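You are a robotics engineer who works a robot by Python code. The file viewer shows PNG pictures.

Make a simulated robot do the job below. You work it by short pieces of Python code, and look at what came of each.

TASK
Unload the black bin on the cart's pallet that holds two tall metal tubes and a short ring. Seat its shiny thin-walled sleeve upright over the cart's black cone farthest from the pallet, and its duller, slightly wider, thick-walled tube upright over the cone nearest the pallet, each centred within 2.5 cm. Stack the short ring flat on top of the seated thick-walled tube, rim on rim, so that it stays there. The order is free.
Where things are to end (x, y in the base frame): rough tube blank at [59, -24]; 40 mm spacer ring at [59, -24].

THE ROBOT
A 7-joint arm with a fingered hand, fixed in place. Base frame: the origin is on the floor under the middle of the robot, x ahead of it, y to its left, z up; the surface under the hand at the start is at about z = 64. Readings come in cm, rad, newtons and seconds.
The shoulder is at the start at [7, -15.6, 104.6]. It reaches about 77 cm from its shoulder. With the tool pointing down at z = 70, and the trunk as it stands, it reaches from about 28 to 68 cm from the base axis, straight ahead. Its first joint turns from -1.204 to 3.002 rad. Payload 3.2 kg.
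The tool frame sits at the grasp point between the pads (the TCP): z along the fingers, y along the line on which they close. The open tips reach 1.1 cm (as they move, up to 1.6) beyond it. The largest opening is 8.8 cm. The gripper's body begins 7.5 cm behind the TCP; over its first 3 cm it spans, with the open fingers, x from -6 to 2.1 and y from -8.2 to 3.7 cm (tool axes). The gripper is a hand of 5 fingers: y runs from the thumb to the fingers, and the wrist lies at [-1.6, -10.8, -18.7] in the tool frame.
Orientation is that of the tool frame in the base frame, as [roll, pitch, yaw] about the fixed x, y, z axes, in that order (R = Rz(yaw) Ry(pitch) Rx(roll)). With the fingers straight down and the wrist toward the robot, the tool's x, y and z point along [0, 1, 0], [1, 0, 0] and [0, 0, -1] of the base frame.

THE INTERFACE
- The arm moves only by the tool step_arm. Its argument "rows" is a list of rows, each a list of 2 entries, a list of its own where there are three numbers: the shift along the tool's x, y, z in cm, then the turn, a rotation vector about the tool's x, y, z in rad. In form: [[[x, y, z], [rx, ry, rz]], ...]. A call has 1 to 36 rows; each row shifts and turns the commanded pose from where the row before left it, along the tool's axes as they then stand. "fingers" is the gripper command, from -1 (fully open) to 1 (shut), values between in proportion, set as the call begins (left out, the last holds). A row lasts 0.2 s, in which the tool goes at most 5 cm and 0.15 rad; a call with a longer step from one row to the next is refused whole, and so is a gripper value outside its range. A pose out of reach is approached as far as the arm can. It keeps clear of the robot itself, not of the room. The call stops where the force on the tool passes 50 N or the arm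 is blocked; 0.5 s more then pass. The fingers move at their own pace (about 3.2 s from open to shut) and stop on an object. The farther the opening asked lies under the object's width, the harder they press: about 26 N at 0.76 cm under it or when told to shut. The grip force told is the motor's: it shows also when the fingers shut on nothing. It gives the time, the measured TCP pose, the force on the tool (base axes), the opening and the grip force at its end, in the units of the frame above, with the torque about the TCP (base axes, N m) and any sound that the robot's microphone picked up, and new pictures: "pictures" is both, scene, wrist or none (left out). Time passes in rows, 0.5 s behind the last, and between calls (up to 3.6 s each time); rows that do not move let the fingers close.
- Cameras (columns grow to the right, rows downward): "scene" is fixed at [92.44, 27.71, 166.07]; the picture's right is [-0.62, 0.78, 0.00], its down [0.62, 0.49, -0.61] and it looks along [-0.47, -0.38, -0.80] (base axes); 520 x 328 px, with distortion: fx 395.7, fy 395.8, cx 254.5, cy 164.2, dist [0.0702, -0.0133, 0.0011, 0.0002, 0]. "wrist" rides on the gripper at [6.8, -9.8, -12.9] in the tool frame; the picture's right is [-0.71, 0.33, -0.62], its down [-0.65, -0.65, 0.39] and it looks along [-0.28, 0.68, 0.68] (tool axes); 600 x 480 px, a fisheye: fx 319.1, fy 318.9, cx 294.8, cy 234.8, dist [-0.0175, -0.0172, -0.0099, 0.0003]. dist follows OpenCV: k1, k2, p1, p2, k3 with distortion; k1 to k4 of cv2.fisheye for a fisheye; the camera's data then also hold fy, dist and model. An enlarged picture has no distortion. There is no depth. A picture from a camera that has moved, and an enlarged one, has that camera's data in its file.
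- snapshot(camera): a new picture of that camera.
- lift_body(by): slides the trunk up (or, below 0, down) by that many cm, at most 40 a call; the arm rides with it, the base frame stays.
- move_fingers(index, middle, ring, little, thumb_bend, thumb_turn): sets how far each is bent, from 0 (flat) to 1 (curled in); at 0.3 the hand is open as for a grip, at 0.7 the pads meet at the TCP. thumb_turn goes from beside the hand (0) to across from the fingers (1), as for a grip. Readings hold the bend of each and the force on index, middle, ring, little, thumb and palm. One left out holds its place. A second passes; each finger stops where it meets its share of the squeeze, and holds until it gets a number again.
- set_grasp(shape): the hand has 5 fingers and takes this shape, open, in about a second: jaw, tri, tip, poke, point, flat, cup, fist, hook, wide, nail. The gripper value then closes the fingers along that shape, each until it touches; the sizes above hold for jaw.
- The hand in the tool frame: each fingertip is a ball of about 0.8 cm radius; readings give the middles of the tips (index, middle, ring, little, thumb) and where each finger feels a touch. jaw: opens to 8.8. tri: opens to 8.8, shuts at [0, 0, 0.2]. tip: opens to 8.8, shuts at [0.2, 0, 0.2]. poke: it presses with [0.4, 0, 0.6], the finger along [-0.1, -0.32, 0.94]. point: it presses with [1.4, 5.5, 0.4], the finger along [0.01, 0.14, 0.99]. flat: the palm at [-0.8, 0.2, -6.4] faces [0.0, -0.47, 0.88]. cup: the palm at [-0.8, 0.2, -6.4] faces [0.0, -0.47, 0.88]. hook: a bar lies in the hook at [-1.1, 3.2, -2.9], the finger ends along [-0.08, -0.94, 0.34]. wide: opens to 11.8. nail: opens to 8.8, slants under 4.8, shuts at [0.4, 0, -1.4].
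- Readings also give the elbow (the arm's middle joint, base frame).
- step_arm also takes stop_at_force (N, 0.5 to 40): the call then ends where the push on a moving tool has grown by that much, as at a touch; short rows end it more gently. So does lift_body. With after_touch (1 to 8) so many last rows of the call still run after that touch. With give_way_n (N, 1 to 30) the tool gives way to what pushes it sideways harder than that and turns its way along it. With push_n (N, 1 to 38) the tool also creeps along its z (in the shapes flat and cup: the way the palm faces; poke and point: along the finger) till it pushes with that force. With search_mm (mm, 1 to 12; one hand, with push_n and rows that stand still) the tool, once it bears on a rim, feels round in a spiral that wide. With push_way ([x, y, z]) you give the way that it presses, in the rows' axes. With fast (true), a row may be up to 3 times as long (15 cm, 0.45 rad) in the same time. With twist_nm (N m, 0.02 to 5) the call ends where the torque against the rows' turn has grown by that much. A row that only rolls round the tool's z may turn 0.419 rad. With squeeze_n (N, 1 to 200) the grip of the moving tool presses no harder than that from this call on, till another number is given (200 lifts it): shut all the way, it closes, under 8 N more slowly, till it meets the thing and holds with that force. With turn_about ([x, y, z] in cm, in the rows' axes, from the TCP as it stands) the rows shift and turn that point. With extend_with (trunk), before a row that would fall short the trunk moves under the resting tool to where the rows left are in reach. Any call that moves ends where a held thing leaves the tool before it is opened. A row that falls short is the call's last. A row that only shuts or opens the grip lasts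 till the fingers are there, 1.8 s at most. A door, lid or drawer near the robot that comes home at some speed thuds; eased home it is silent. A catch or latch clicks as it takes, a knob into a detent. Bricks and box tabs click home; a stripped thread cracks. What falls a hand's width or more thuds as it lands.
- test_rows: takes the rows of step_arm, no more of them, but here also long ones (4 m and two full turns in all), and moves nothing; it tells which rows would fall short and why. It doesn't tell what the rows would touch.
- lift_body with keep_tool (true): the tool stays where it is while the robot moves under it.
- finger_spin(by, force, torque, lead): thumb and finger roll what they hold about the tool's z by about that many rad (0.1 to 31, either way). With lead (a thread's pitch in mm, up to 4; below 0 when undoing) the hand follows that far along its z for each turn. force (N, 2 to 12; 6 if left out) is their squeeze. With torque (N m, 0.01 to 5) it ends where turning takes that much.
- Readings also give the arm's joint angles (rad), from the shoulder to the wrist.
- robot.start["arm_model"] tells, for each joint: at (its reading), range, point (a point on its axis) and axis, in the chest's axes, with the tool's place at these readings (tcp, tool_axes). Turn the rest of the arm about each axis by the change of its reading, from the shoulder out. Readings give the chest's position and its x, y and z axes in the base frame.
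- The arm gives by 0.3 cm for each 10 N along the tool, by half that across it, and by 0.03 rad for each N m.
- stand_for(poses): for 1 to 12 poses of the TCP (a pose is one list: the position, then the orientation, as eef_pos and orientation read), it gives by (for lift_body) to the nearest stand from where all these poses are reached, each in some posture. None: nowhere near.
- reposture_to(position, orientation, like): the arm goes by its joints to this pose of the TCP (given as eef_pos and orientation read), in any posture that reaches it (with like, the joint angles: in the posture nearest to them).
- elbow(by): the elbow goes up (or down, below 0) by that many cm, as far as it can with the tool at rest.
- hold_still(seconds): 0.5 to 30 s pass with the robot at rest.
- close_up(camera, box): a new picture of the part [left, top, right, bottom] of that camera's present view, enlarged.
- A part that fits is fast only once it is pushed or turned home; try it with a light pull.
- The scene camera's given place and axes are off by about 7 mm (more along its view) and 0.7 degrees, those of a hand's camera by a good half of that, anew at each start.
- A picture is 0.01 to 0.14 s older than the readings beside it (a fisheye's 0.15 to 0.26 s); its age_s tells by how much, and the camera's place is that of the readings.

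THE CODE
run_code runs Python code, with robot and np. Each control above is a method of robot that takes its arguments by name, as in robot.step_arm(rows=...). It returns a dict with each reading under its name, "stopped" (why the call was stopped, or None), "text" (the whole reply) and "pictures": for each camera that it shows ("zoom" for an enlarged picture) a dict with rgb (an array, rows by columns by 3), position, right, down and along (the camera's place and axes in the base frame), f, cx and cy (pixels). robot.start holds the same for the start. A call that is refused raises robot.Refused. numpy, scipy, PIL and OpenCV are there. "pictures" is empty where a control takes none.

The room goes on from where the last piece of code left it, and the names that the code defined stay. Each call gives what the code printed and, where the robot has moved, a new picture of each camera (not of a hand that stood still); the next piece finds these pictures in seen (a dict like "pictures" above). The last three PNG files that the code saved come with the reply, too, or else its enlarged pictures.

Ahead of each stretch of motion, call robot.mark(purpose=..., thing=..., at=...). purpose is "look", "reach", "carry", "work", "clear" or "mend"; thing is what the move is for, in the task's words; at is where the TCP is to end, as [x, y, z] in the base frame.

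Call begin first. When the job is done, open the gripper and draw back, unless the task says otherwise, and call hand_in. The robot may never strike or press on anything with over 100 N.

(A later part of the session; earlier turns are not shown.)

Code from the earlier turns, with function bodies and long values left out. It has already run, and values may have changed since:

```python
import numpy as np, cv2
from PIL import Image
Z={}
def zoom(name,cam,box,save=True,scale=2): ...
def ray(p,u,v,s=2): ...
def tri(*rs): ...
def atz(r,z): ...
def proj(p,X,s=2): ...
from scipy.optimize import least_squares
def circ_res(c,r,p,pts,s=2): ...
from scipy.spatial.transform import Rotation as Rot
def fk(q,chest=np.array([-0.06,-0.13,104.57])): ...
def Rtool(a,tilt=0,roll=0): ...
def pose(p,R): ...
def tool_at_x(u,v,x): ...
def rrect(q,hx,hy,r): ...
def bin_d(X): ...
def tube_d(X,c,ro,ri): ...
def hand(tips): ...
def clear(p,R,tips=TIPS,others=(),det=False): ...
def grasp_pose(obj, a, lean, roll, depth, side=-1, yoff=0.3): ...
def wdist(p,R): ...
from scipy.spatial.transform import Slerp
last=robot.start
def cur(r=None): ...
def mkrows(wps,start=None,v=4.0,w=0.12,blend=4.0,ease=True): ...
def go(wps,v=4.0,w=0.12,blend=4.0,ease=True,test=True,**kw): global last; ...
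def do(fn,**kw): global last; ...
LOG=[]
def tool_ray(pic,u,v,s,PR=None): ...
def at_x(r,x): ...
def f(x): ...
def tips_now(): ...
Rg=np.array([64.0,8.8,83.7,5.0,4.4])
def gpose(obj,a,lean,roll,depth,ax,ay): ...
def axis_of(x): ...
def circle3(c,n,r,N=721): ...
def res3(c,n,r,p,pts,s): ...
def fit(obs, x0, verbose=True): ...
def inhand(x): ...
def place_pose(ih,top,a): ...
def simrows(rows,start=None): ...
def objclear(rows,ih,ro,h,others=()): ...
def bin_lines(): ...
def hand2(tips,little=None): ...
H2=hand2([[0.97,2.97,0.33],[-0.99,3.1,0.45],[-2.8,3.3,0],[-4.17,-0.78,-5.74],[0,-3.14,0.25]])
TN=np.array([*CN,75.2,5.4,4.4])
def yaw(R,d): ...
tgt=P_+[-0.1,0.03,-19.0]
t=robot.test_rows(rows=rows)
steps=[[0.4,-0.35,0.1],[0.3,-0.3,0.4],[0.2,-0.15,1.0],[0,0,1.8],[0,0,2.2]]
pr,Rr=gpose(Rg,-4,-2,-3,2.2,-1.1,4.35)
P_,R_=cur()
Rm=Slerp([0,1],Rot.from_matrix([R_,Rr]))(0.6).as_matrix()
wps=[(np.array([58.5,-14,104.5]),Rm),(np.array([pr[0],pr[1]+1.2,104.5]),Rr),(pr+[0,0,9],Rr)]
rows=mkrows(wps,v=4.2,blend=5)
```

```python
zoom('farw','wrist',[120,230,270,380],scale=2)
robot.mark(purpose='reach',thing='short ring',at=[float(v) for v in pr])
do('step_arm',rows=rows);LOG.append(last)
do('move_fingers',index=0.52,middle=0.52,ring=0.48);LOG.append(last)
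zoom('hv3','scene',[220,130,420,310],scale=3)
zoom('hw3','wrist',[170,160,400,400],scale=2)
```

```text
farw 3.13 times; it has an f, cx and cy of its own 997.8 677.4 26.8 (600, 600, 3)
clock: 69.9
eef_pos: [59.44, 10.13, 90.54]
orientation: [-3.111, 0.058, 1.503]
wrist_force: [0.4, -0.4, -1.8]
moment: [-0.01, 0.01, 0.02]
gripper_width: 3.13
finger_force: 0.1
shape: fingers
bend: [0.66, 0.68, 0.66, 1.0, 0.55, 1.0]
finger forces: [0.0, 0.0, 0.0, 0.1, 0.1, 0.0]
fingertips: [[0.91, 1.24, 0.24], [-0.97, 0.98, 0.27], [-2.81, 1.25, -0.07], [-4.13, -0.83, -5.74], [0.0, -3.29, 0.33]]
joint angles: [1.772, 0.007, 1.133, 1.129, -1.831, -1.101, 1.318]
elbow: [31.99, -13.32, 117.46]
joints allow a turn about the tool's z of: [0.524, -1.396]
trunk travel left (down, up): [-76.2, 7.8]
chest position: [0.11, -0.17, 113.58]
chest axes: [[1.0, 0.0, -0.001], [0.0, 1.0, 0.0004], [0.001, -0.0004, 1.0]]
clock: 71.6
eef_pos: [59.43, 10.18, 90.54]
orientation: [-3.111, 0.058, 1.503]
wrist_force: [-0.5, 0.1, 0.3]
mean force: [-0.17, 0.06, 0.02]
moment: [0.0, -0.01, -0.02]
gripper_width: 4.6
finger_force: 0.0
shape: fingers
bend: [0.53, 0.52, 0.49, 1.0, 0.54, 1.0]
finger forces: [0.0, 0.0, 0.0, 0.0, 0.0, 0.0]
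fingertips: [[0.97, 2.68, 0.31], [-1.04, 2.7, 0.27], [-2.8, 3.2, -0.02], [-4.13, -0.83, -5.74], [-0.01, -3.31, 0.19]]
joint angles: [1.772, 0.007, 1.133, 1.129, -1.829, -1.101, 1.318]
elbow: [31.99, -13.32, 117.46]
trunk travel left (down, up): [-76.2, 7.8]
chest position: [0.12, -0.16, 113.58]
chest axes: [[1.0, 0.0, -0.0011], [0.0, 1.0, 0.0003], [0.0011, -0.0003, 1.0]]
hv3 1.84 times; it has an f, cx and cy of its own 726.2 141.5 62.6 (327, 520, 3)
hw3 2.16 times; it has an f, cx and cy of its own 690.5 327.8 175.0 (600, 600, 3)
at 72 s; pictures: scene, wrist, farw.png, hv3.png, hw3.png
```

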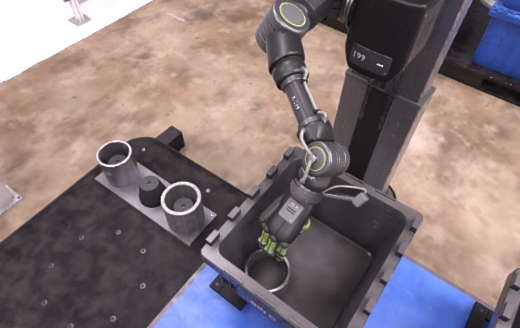

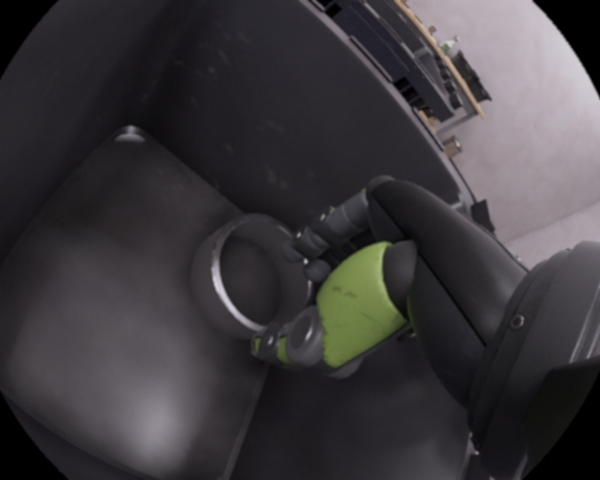

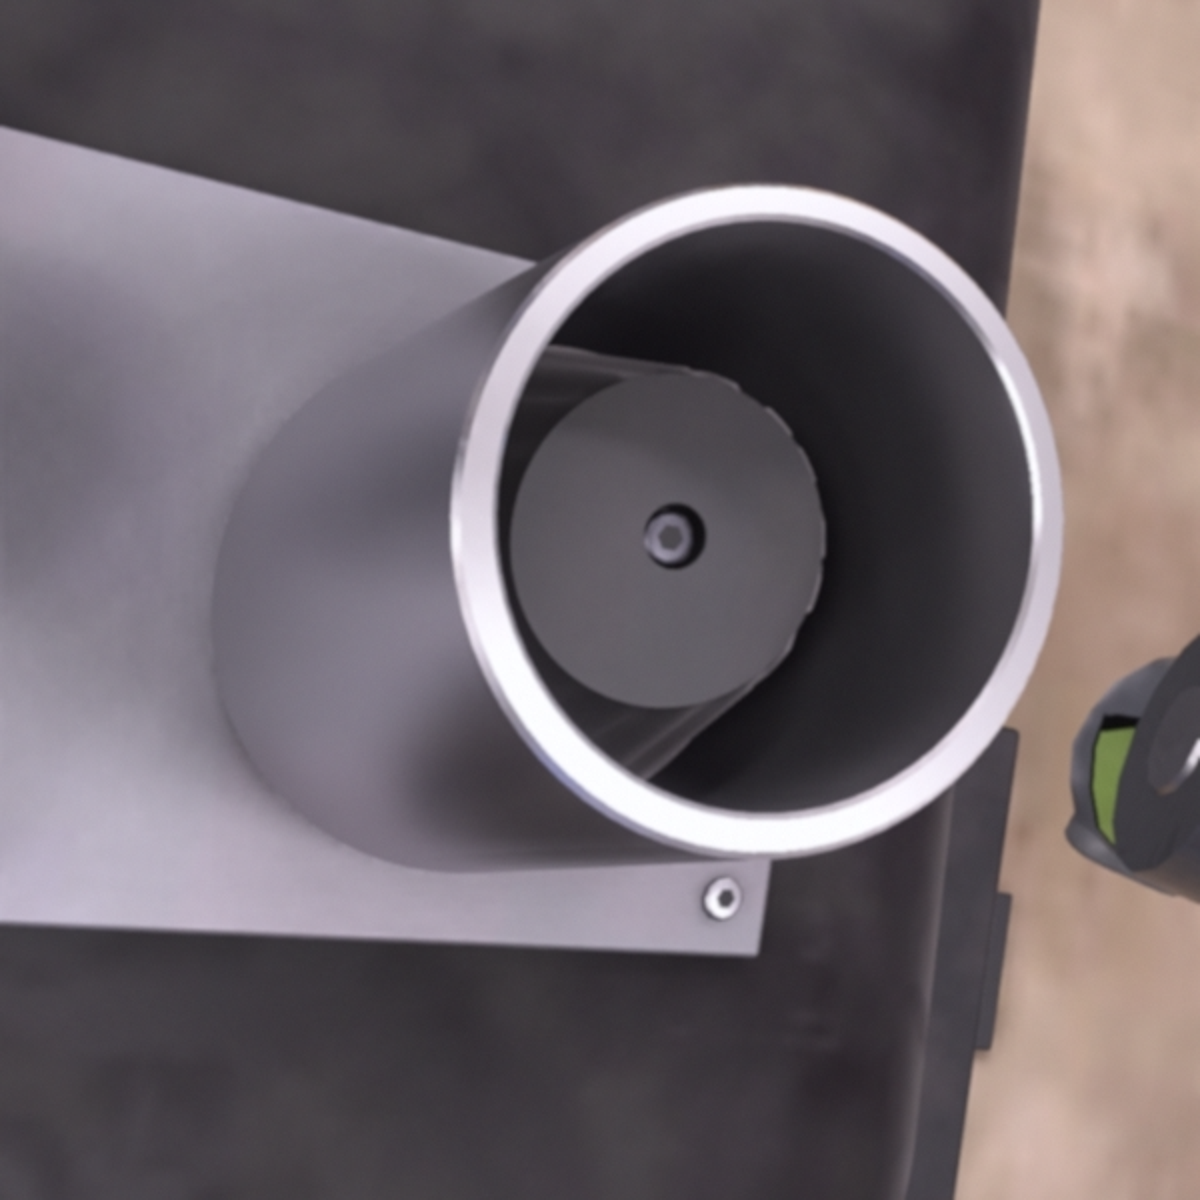

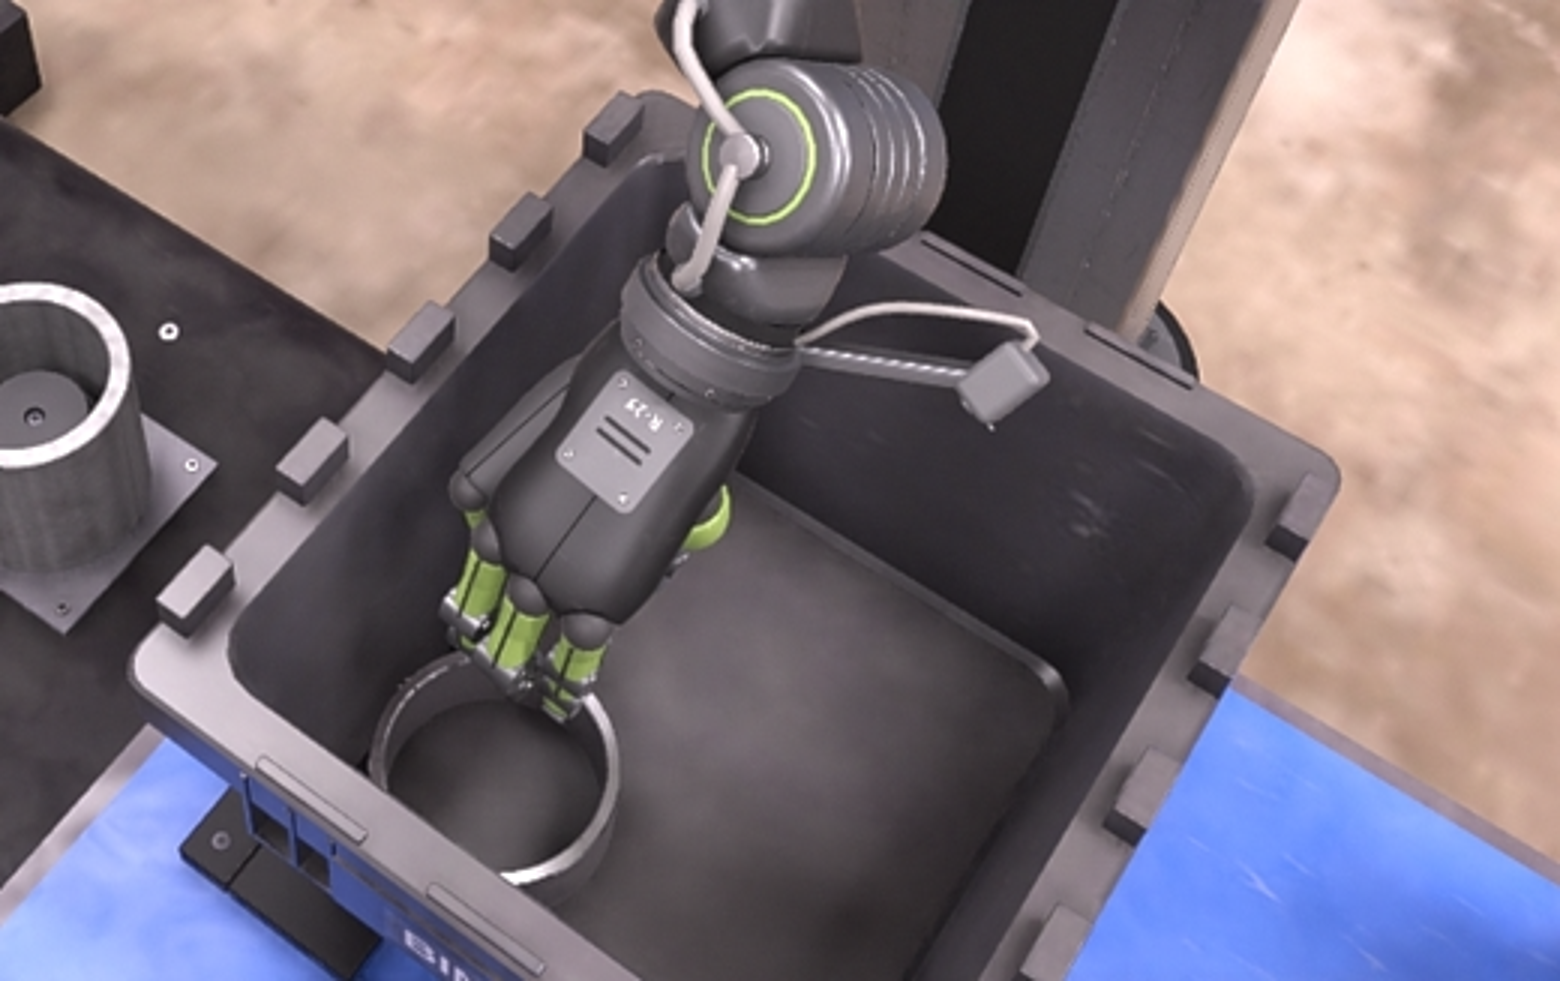

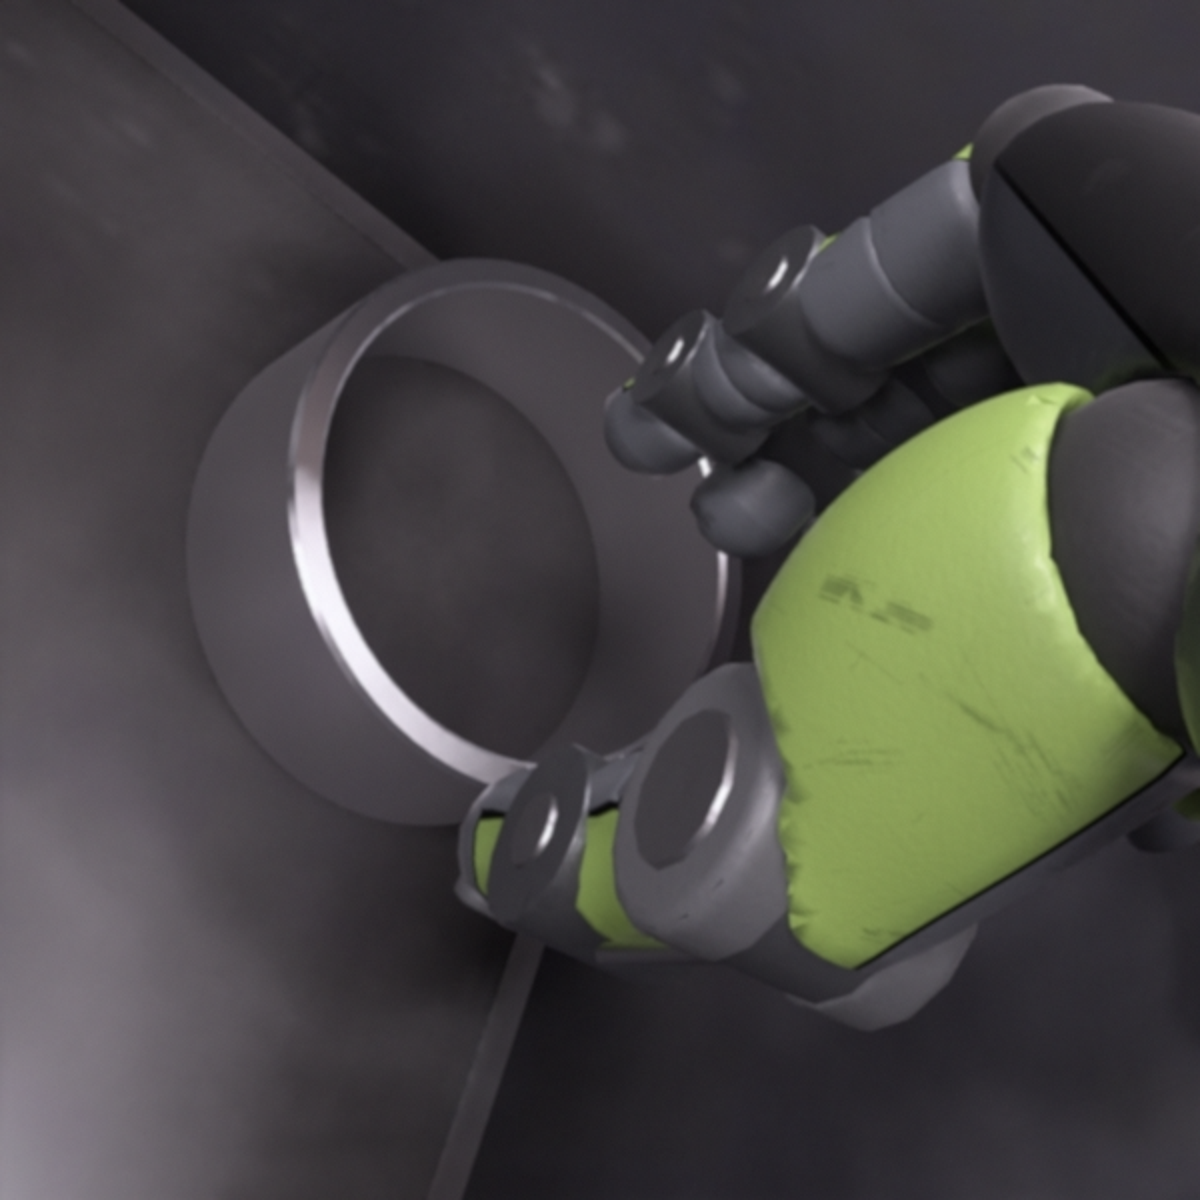

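```python
orr=[('hw3',2,5.0,0,[(480,258),(410,272),(345,322),(300,400),(287,500),(305,600),(360,695),(440,768),(550,271),(620,315),(741,590)]),
('hw3',2,4.4,4,[(390,355),(460,373),(530,425),(580,500),(599,590),(585,675)]),
('hw3',2,5.0,4,[(215,425),(190,500),(188,580),(215,680),(280,768),(360,818),(430,826)])]
q=least_squares(lambda x:np.concatenate([res3(x[:3]-[0,0,d],np.array([0,0,1.]),r_,Z[p],pts,s) for p,s,r_,d,pts in orr]),Rg[:3]);print('ring',q.x,np.abs(q.fun).max())
def forearm_clear(dz=0,de=0):
    e=np.array(last['elbow'])+[0,0,de];P_,R_=cur();w=P_+R_@[-1.6,-10.8,-18.7]+[0,0,dz]
    X=np.linspace(w,e,20);return (bin_d(X)-3.5).min().round(1)
Rg[:3]=(Rg[:3]+q.x)/2
pr,Rr=gpose(Rg,-4,-2,-3,2.1,-1.1,4.35);print(pr,forearm_clear(-9,-6))
go([(pr+[0,0,4.0],Rr)],v=2.0);LOG.append(last)
print('forearm now/final',forearm_clear(),forearm_clear(-4,-3))
```

```text
ring [63.91  8.8  83.88] 0.09188903343076457
[59.64 10.2  81.69] 2.2
5 rows
clock: 72.9
eef_pos: [59.52, 10.25, 85.54]
orientation: [-3.101, 0.05, 1.502]
wrist_force: [-0.9, 0.1, 0.7]
moment: [0.04, 0.0, -0.02]
gripper_width: 4.6
finger_force: 0.6
shape: fingers
bend: [0.53, 0.52, 0.49, 1.0, 0.54, 1.0]
finger forces: [0.5, 0.0, 0.0, 0.1, 0.1, 0.1]
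fingertips: [[0.97, 2.68, 0.31], [-1.04, 2.7, 0.27], [-2.8, 3.2, -0.02], [-4.13, -0.83, -5.74], [-0.01, -3.31, 0.19]]
touch: [[1.3, 3.26, 0.96], -, -, -, -]
joint angles: [1.684, -0.037, 1.061, 1.063, -1.861, -1.016, 1.356]
elbow: [31.92, -12.15, 114.97]
joints allow a turn about the tool's z of: [0.524, -1.396]
trunk travel left (down, up): [-76.2, 7.8]
chest position: [0.11, -0.16, 113.58]
chest axes: [[1.0, 0.0, -0.0011], [0.0, 1.0, 0.0003], [0.0011, -0.0003, 1.0]]
forearm now/final 5.8 2.4
at 73 s; pictures: scene, wrist
```

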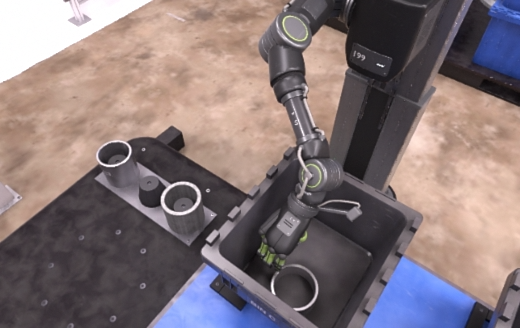

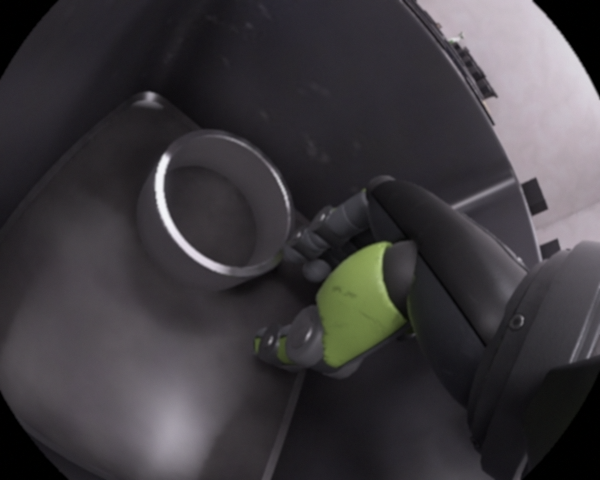

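```python
zoom('hv3','scene',[240,230,345,320],scale=3)
zoom('hw3','wrist',[120,110,350,330],scale=2)
```

```text
hv3 3.69 times; it has an f, cx and cy of its own 1461.7 120.5 -241.4 (327, 520, 3)
hw3 2.22 times; it has an f, cx and cy of its own 709.4 468.6 343.4 (600, 600, 3)
at 73 s; pictures: hv3.png, hw3.png
```

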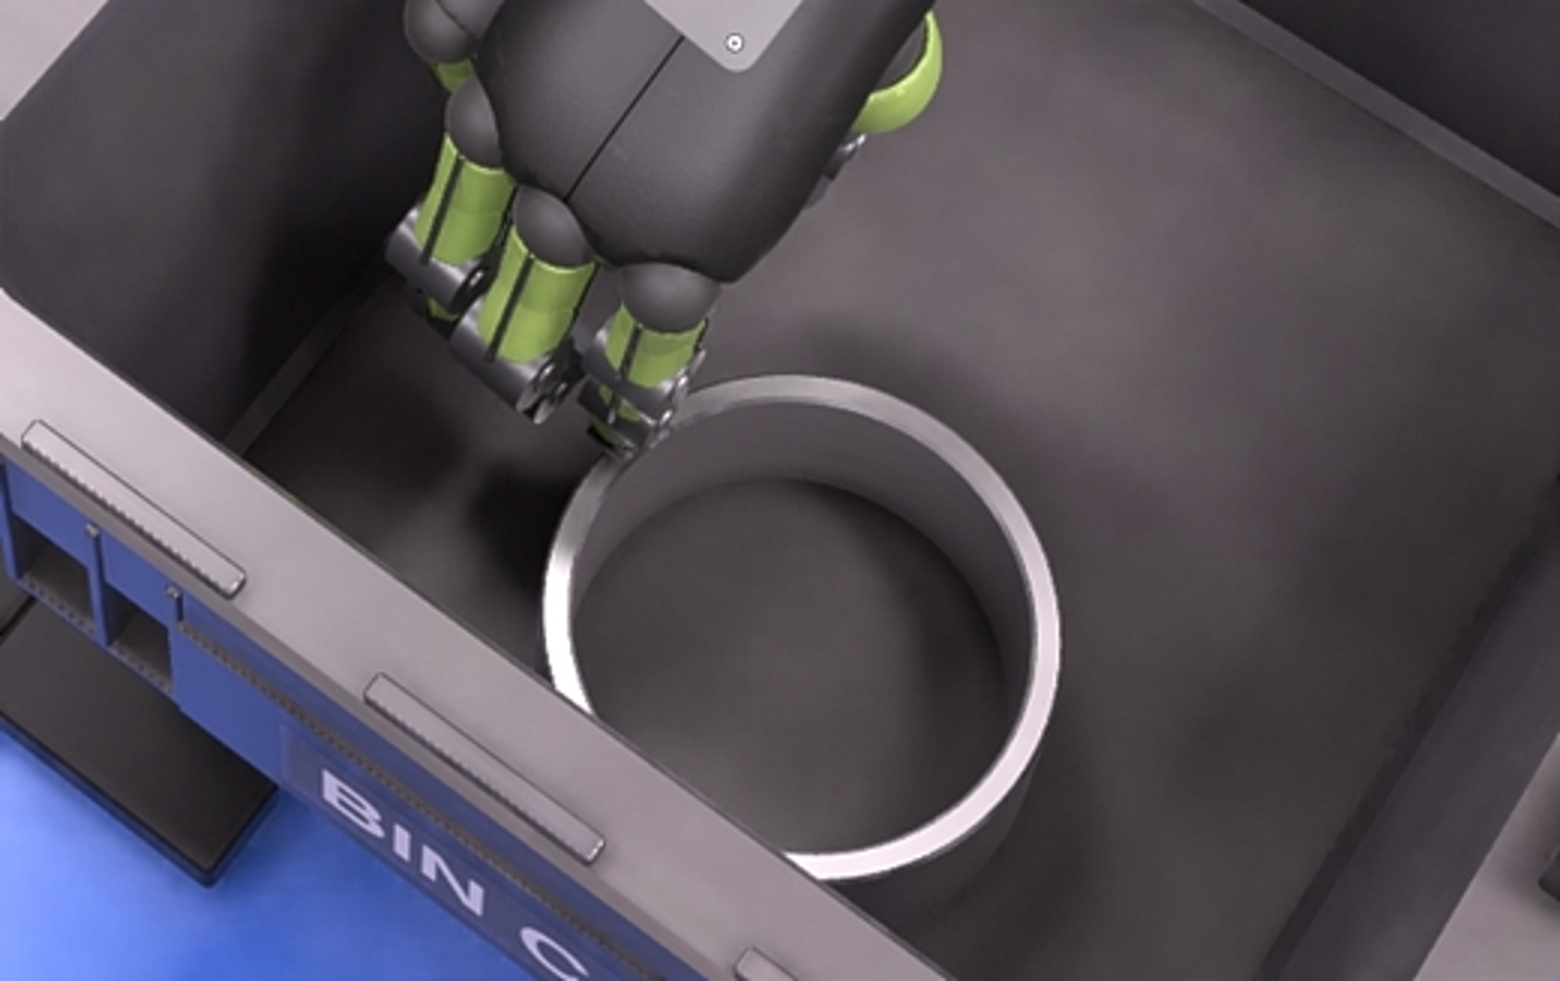

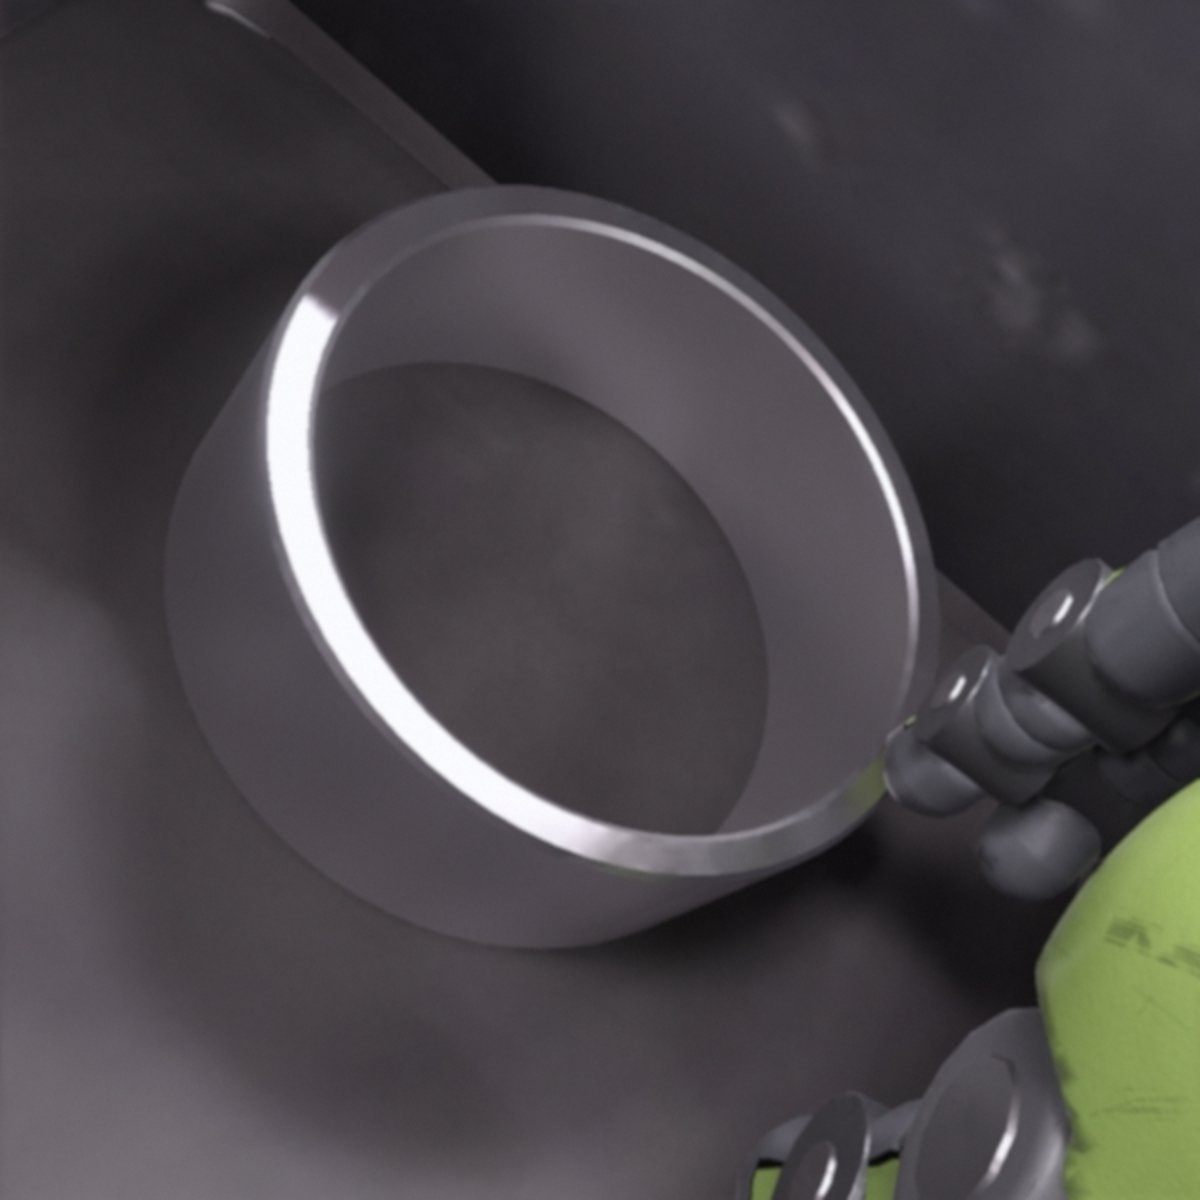

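```python
ow=[('hw3',2,5.0,0,[(510,184),(420,200),(340,245),(285,320),(265,430),(280,560),(340,680),(440,785),(560,855),(690,877),(800,858),(865,815),(620,205),(730,262),(830,355),(900,470),(938,600)]),
('hw3',2,4.4,4,[(340,381),(440,361),(540,381),(640,440),(720,530),(762,630),(765,720),(735,805)]),
('hw3',2,5.0,4,[(180,490),(164,580),(185,690),(240,795),(330,882),(440,936),(540,949),(610,940)])]
os_=[('hv3',3,5.0,0,[(790,374),(700,392),(590,475),(550,560),(545,640),(560,695),(880,390),(970,445),(1035,530),(1060,630),(1040,745),(970,832),(880,873)]),
('hv3',3,4.4,0,[(790,402),(710,418),(605,500),(572,600),(590,705),(870,417),(950,467),(1010,545),(1034,640),(1015,735),(950,812),(860,850)]),
('hv3',3,4.4,4,[(590,590),(640,525),(710,486),(780,478),(860,498),(940,555),(995,640)])]
xw=fit(ow,[64,16,84,0,0]);xs=fit(os_,xw);xb=fit(ow+os_,xw)
P_,R_=cur();print('touch',P_+R_@[1.3,3.26,0.96],'tip',P_+R_@[0.97,2.68,0.31])
B=circle3(xw[:3]-4*axis_of(xw),axis_of(xw),5.0);print(B[:,2].min(),B[:,2].max())
sn=robot.snapshot(camera='scene')['pictures']['scene']['rgb'].astype(float)
s0=robot.start['pictures']['scene']['rgb'].astype(float)
Image.fromarray(np.clip(np.abs(sn-s0)*3,0,255).astype(np.uint8)).resize((1560,984)).save('diff.png')
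res=[]
Rn=np.array([xw[0],xw[1],83.8,5,4.4])
for lean in (-3,0,3):
  for roll in (-3,0,4,8):
    for a in range(-10,45,5):
        p,R=gpose(Rn,a,lean,roll,2.1,-1.1,4.35);c=clear(p,R,H2)
        if wdist(p,R)[0]<51.5: res.append((round(float(c[0]),1),str(c[1]),a,lean,roll,np.round(wdist(p,R),1)))
for x in sorted(res,key=lambda x:-x[0])[:30]: print(x)
```

```text
top [63.22 15.44 83.43] tilt deg (toward x,y) [-0.29  0.18] rms 0.038
top [63.11 15.28 83.01] tilt deg (toward x,y) [0.28 0.69] rms 0.043
top [63.23 15.38 83.41] tilt deg (toward x,y) [-0.33  0.08] rms 0.059
touch [62.82 11.27 84.38] tip [62.24 11.01 85.07]
79.39519384352096 79.45520578453048
(2.9, 'wrist', 10, -3, 8, array([ 49.9, 100.5]))
(2.9, 'cam', 15, -3, 8, array([ 49.7, 100.5]))
(2.8, 'wrist', 10, -3, 0, array([ 50.8, 100.9]))
(2.8, 'wrist', 10, -3, 4, array([ 50.3, 100.8]))
(2.6, 'cam', 10, -3, -3, array([ 51.2, 101. ]))
(2.6, 'wrist', 5, -3, 4, array([ 50.7, 100.8]))
(2.6, 'cam', 15, -3, 4, array([ 50.1, 100.8]))
(2.6, 'wrist', 20, -3, 8, array([ 49.8, 100.5]))
(2.5, 'wrist', 5, -3, 8, array([ 50.1, 100.5]))
(2.4, 'cam', 5, -3, 0, array([ 51.4, 100.9]))
(2.3, 'cam', 15, -3, 0, array([ 50.5, 100.9]))
(2.3, 'cam', 20, -3, 4, array([ 50. , 100.8]))
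(2.3, 'wrist', 0, -3, 8, array([ 50.5, 100.5]))
(2.2, 'cam', 0, -3, 4, array([ 51.2, 100.8]))
(2.2, 'cam', 25, -3, 4, array([ 50. , 100.8]))
(2.1, 'cam', 15, -3, -3, array([ 50.8, 101. ]))
(2.1, 'cam', 15, 0, 8, array([ 48.8, 100. ]))
(2.0, 'cam', -5, -3, 8, array([ 51. , 100.5]))
(1.9, 'cam', 20, -3, 0, array([ 50.2, 100.9]))
(1.9, 'wrist', 30, -3, 4, array([ 50.2, 100.8]))
(1.9, 'cam', 20, 0, 8, array([ 48.8, 100. ]))
(1.8, 'cam', 15, 0, 4, array([ 49.1, 100.2]))
(1.8, 'wrist', 10, 0, 8, array([ 48.9, 100. ]))
(1.7, 'cam', 20, -3, -3, array([ 50.4, 101. ]))
(1.7, 'cam', 25, -3, 0, array([ 50.1, 100.9]))
(1.7, 'wrist', 10, 0, 4, array([ 49.4, 100.2]))
(1.6, 'cam', 30, -3, 0, array([ 50.1, 100.9]))
(1.6, 'cam', 35, -3, 0, array([ 50.3, 100.9]))
(1.6, 'wrist', 25, -3, 8, array([ 49.9, 100.5]))
(1.6, 'wrist', 10, 0, 0, array([ 49.9, 100.4]))
at 73 s; pictures: diff.png
```

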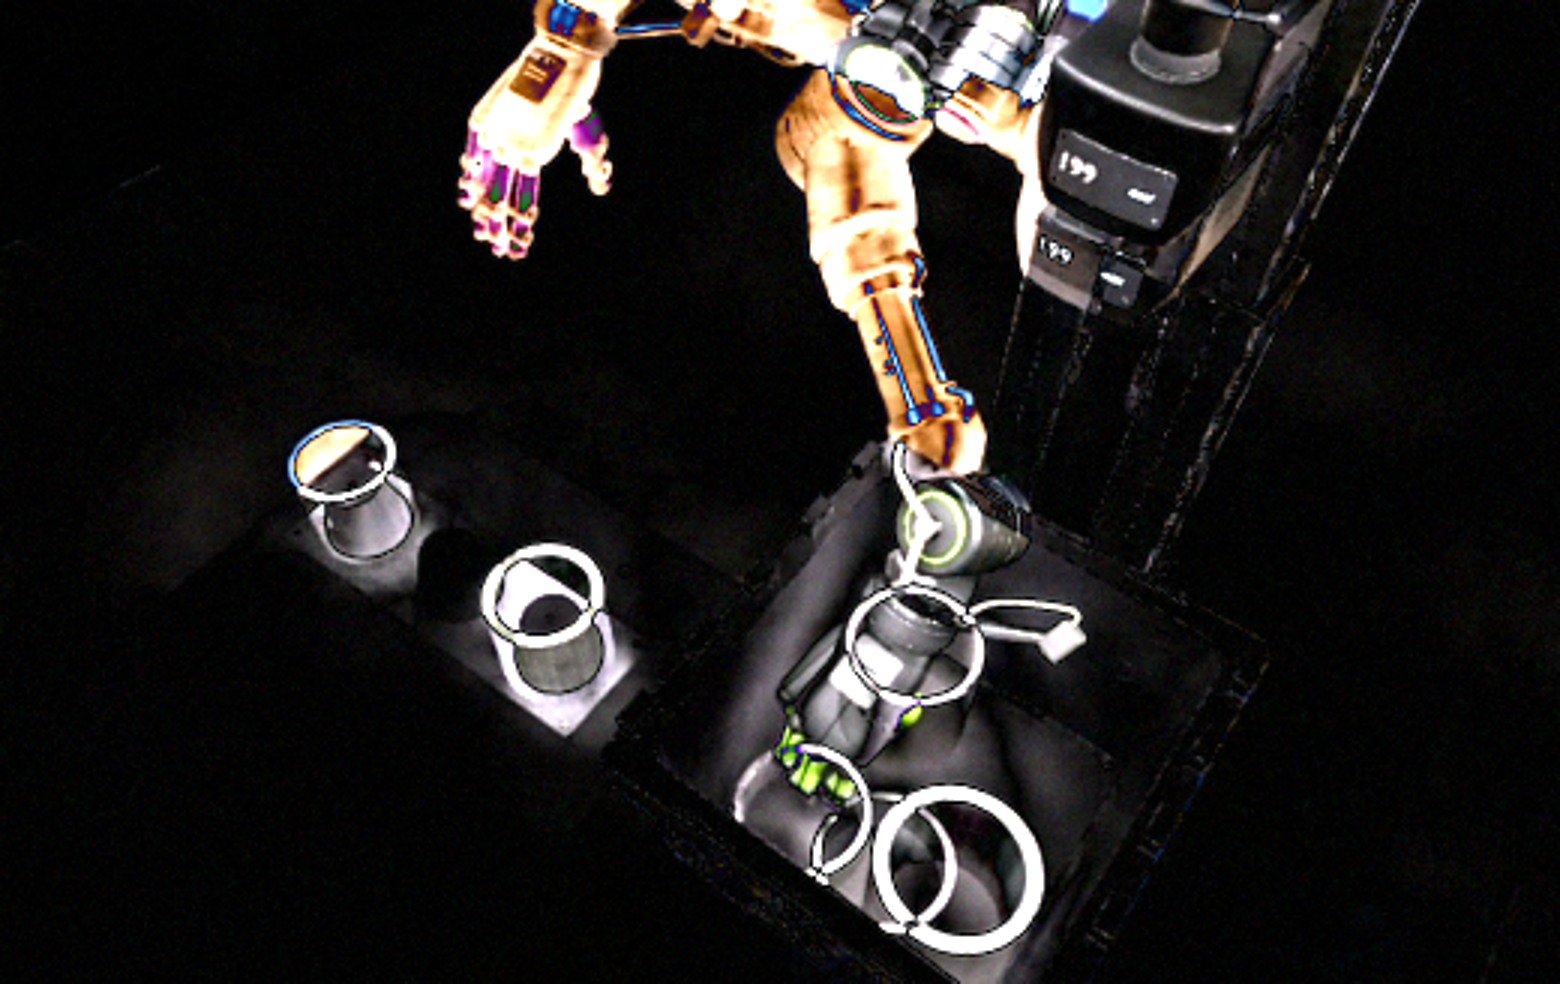

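```python
Rg=np.array([63.2,15.42,84.2,5,4.4])
pr,Rr=gpose(Rg,12,-2.5,3,2.1,-1.1,4.35);print(pr,wdist(pr,Rr),clear(pr,Rr,H2,det=True))
P_,R_=cur()
wps=[(P_+[0,0,1.8],R_),(pr+[0,0,5.2],Rr),(pr+[0,0,4.0],Rr)]
rows=mkrows(wps,v=1.6,w=0.07,blend=1.2)
t=robot.test_rows(rows=rows+[[[float(v) for v in Rr.T@[0,0,-4]],[0,0,0]]]);print(t['text'])
print(np.array([clear(p,R,H2,[Rg])[0] for p,R in simrows(rows)]))
if 'every row is in reach' in t['text']:
    robot.mark(purpose='reach',thing='short ring',at=[float(v) for v in pr])
    do('step_arm',rows=rows);LOG.append(last)
    print('forearm now/final',forearm_clear(),forearm_clear(-4,-3))
    zoom('hv3','scene',[240,230,345,320],scale=3)
    zoom('hw3','wrist',[170,150,400,380],scale=2)
```

```text
[58.72 15.59 82.1 ] (np.float64(50.14894920675286), np.float64(101.14402998851388)) {'index': 7.8, 'middle': 7.3, 'ring': 6.8, 'thumb': 10.0, 'palm': 7.2, 'flange': 5.3, 'wrist': 2.9, 'cam': 2.6, 'strut': 4.0, 'little': 7.2}
every row is in reach
fingertips at the last pose, as now bent (base frame): [[61.2, 17.0, 81.7], [61.6, 15.1, 81.6], [62.5, 13.4, 81.8], [59.1, 11.1, 87.5], [55.5, 14.8, 82.0]]
[0.52 1.4  1.84 1.75 2.05 2.23 2.57 1.93 1.61]
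clock: 75.0
eef_pos: [58.71, 15.44, 85.95]
orientation: [-3.104, -0.049, 1.777]
wrist_force: [0.1, 0.3, 0.7]
moment: [0.0, -0.01, 0.0]
gripper_width: 4.61
finger_force: 0.1
shape: fingers
bend: [0.53, 0.52, 0.49, 1.0, 0.54, 1.0]
finger forces: [0.1, 0.1, 0.0, 0.1, 0.1, 0.0]
fingertips: [[0.97, 2.68, 0.31], [-1.04, 2.7, 0.27], [-2.8, 3.2, -0.02], [-4.13, -0.83, -5.74], [-0.01, -3.31, 0.19]]
joint angles: [1.642, -0.035, 1.141, 1.044, -1.824, -0.841, 1.108]
elbow: [31.84, -11.84, 113.97]
joints allow a turn about the tool's z of: [0.524, -1.047]
trunk travel left (down, up): [-76.2, 7.8]
chest position: [0.12, -0.17, 113.6]
chest axes: [[1.0, 0.0, -0.0011], [0.0, 1.0, 0.0003], [0.0011, -0.0003, 1.0]]
forearm now/final 5.8 2.4
hv3 3.69 times; it has an f, cx and cy of its own 1461.7 120.5 -241.4 (327, 520, 3)
hw3 2.28 times; it has an f, cx and cy of its own 727.9 328.2 213.9 (600, 600, 3)
at 75 s; pictures: scene, wrist, hv3.png, hw3.png
```

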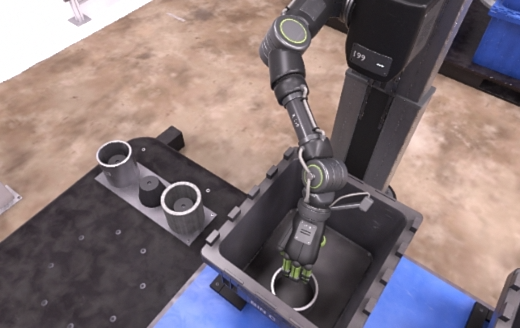

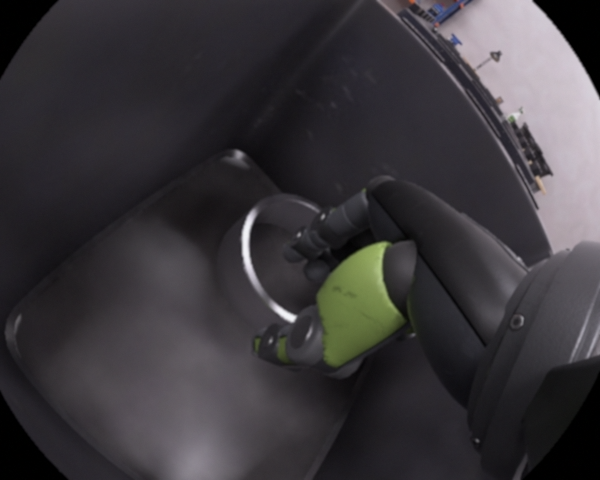

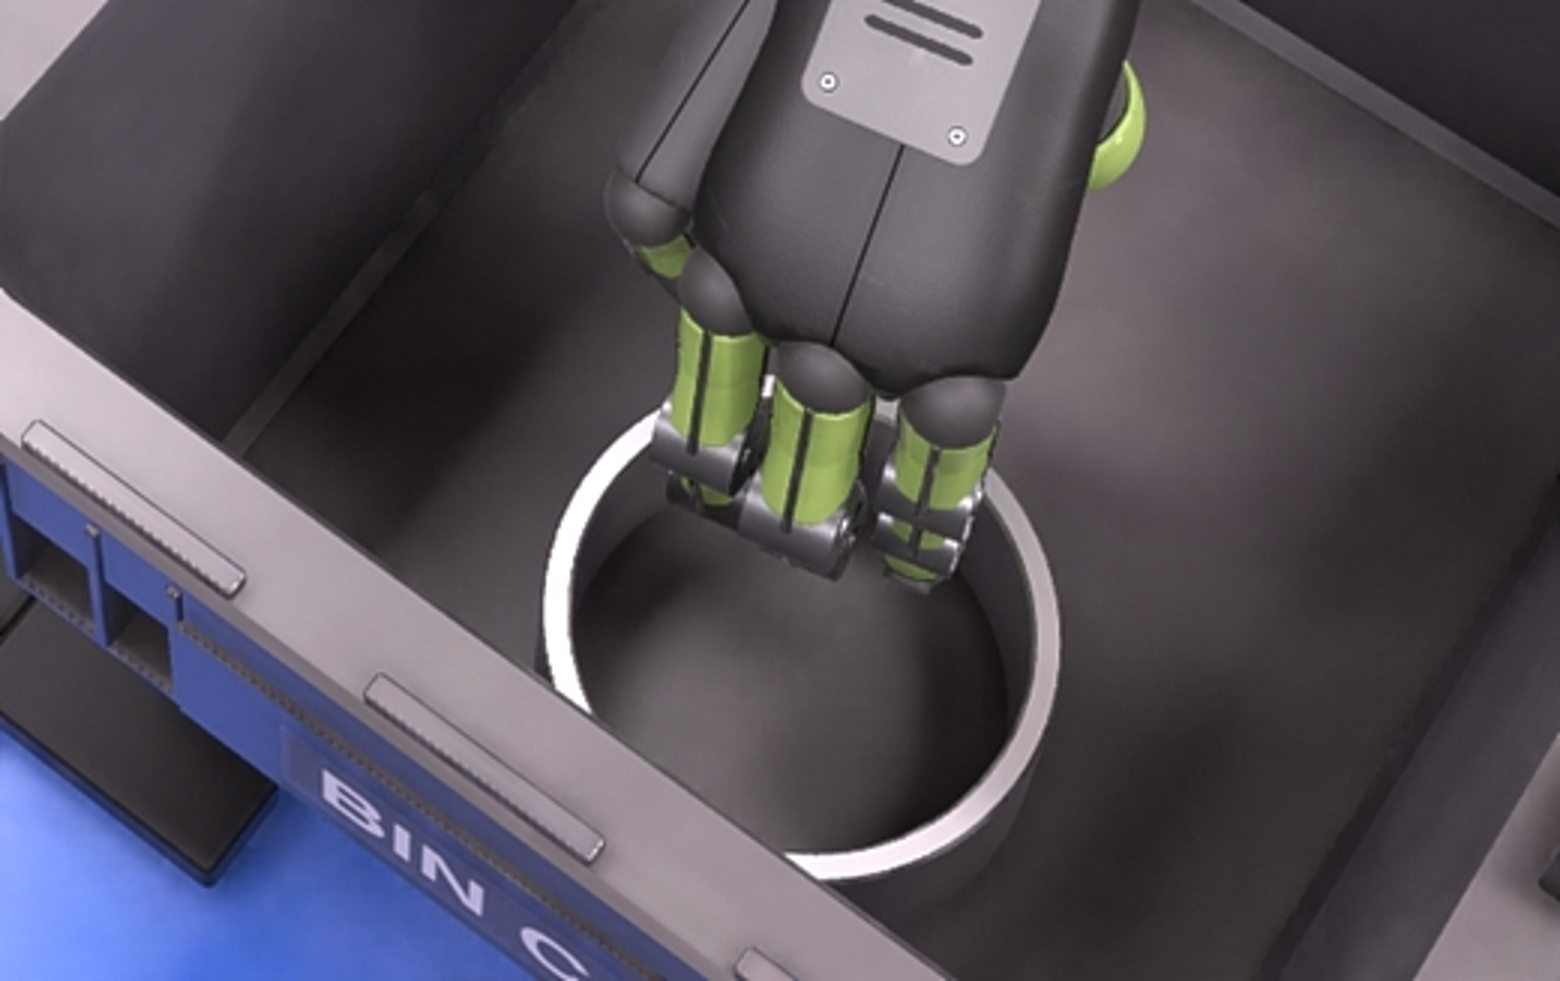

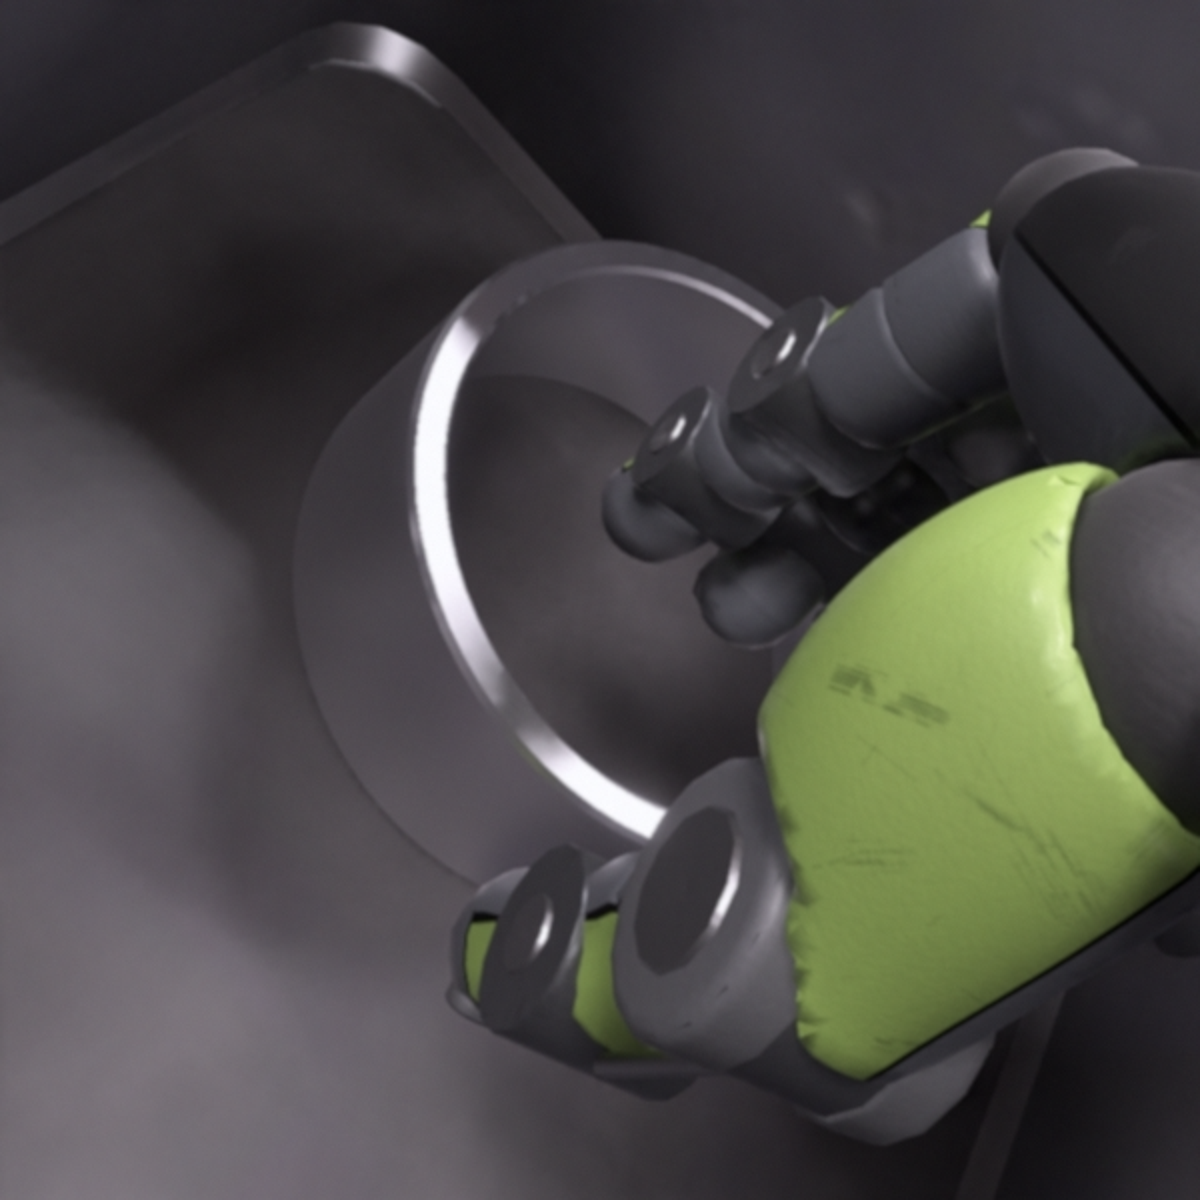

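```python
go([(pr,Rr)],v=0.5,ease=False,stop_at_force=3);LOG.append(last)
print('forearm',forearm_clear())
zoom('hw3','wrist',[170,150,400,380],scale=2)
```

```text
8 rows
clock: 77.2
eef_pos: [58.68, 15.73, 82.09]
orientation: [-3.104, -0.048, 1.788]
wrist_force: [-0.3, 0.0, -0.6]
moment: [0.01, 0.07, 0.01]
gripper_width: 4.61
finger_force: 0.0
shape: fingers
bend: [0.53, 0.52, 0.49, 1.0, 0.54, 1.0]
finger forces: [0.0, 0.1, 0.0, 0.1, 0.0, 0.0]
fingertips: [[0.97, 2.68, 0.31], [-1.04, 2.7, 0.27], [-2.8, 3.2, -0.02], [-4.13, -0.83, -5.74], [-0.01, -3.31, 0.19]]
joint angles: [1.562, -0.084, 1.089, 0.956, -1.843, -0.77, 1.11]
elbow: [31.29, -10.96, 112.36]
joints allow a turn about the tool's z of: [0.524, -0.873]
trunk travel left (down, up): [-76.2, 7.8]
chest position: [0.11, -0.16, 113.6]
chest axes: [[1.0, 0.0, -0.0011], [0.0, 1.0, 0.0002], [0.0011, -0.0002, 1.0]]
forearm 2.7
hw3 2.28 times; it has an f, cx and cy of its own 727.9 328.2 213.9 (600, 600, 3)
at 77 s; pictures: scene, wrist, hw3.png
```

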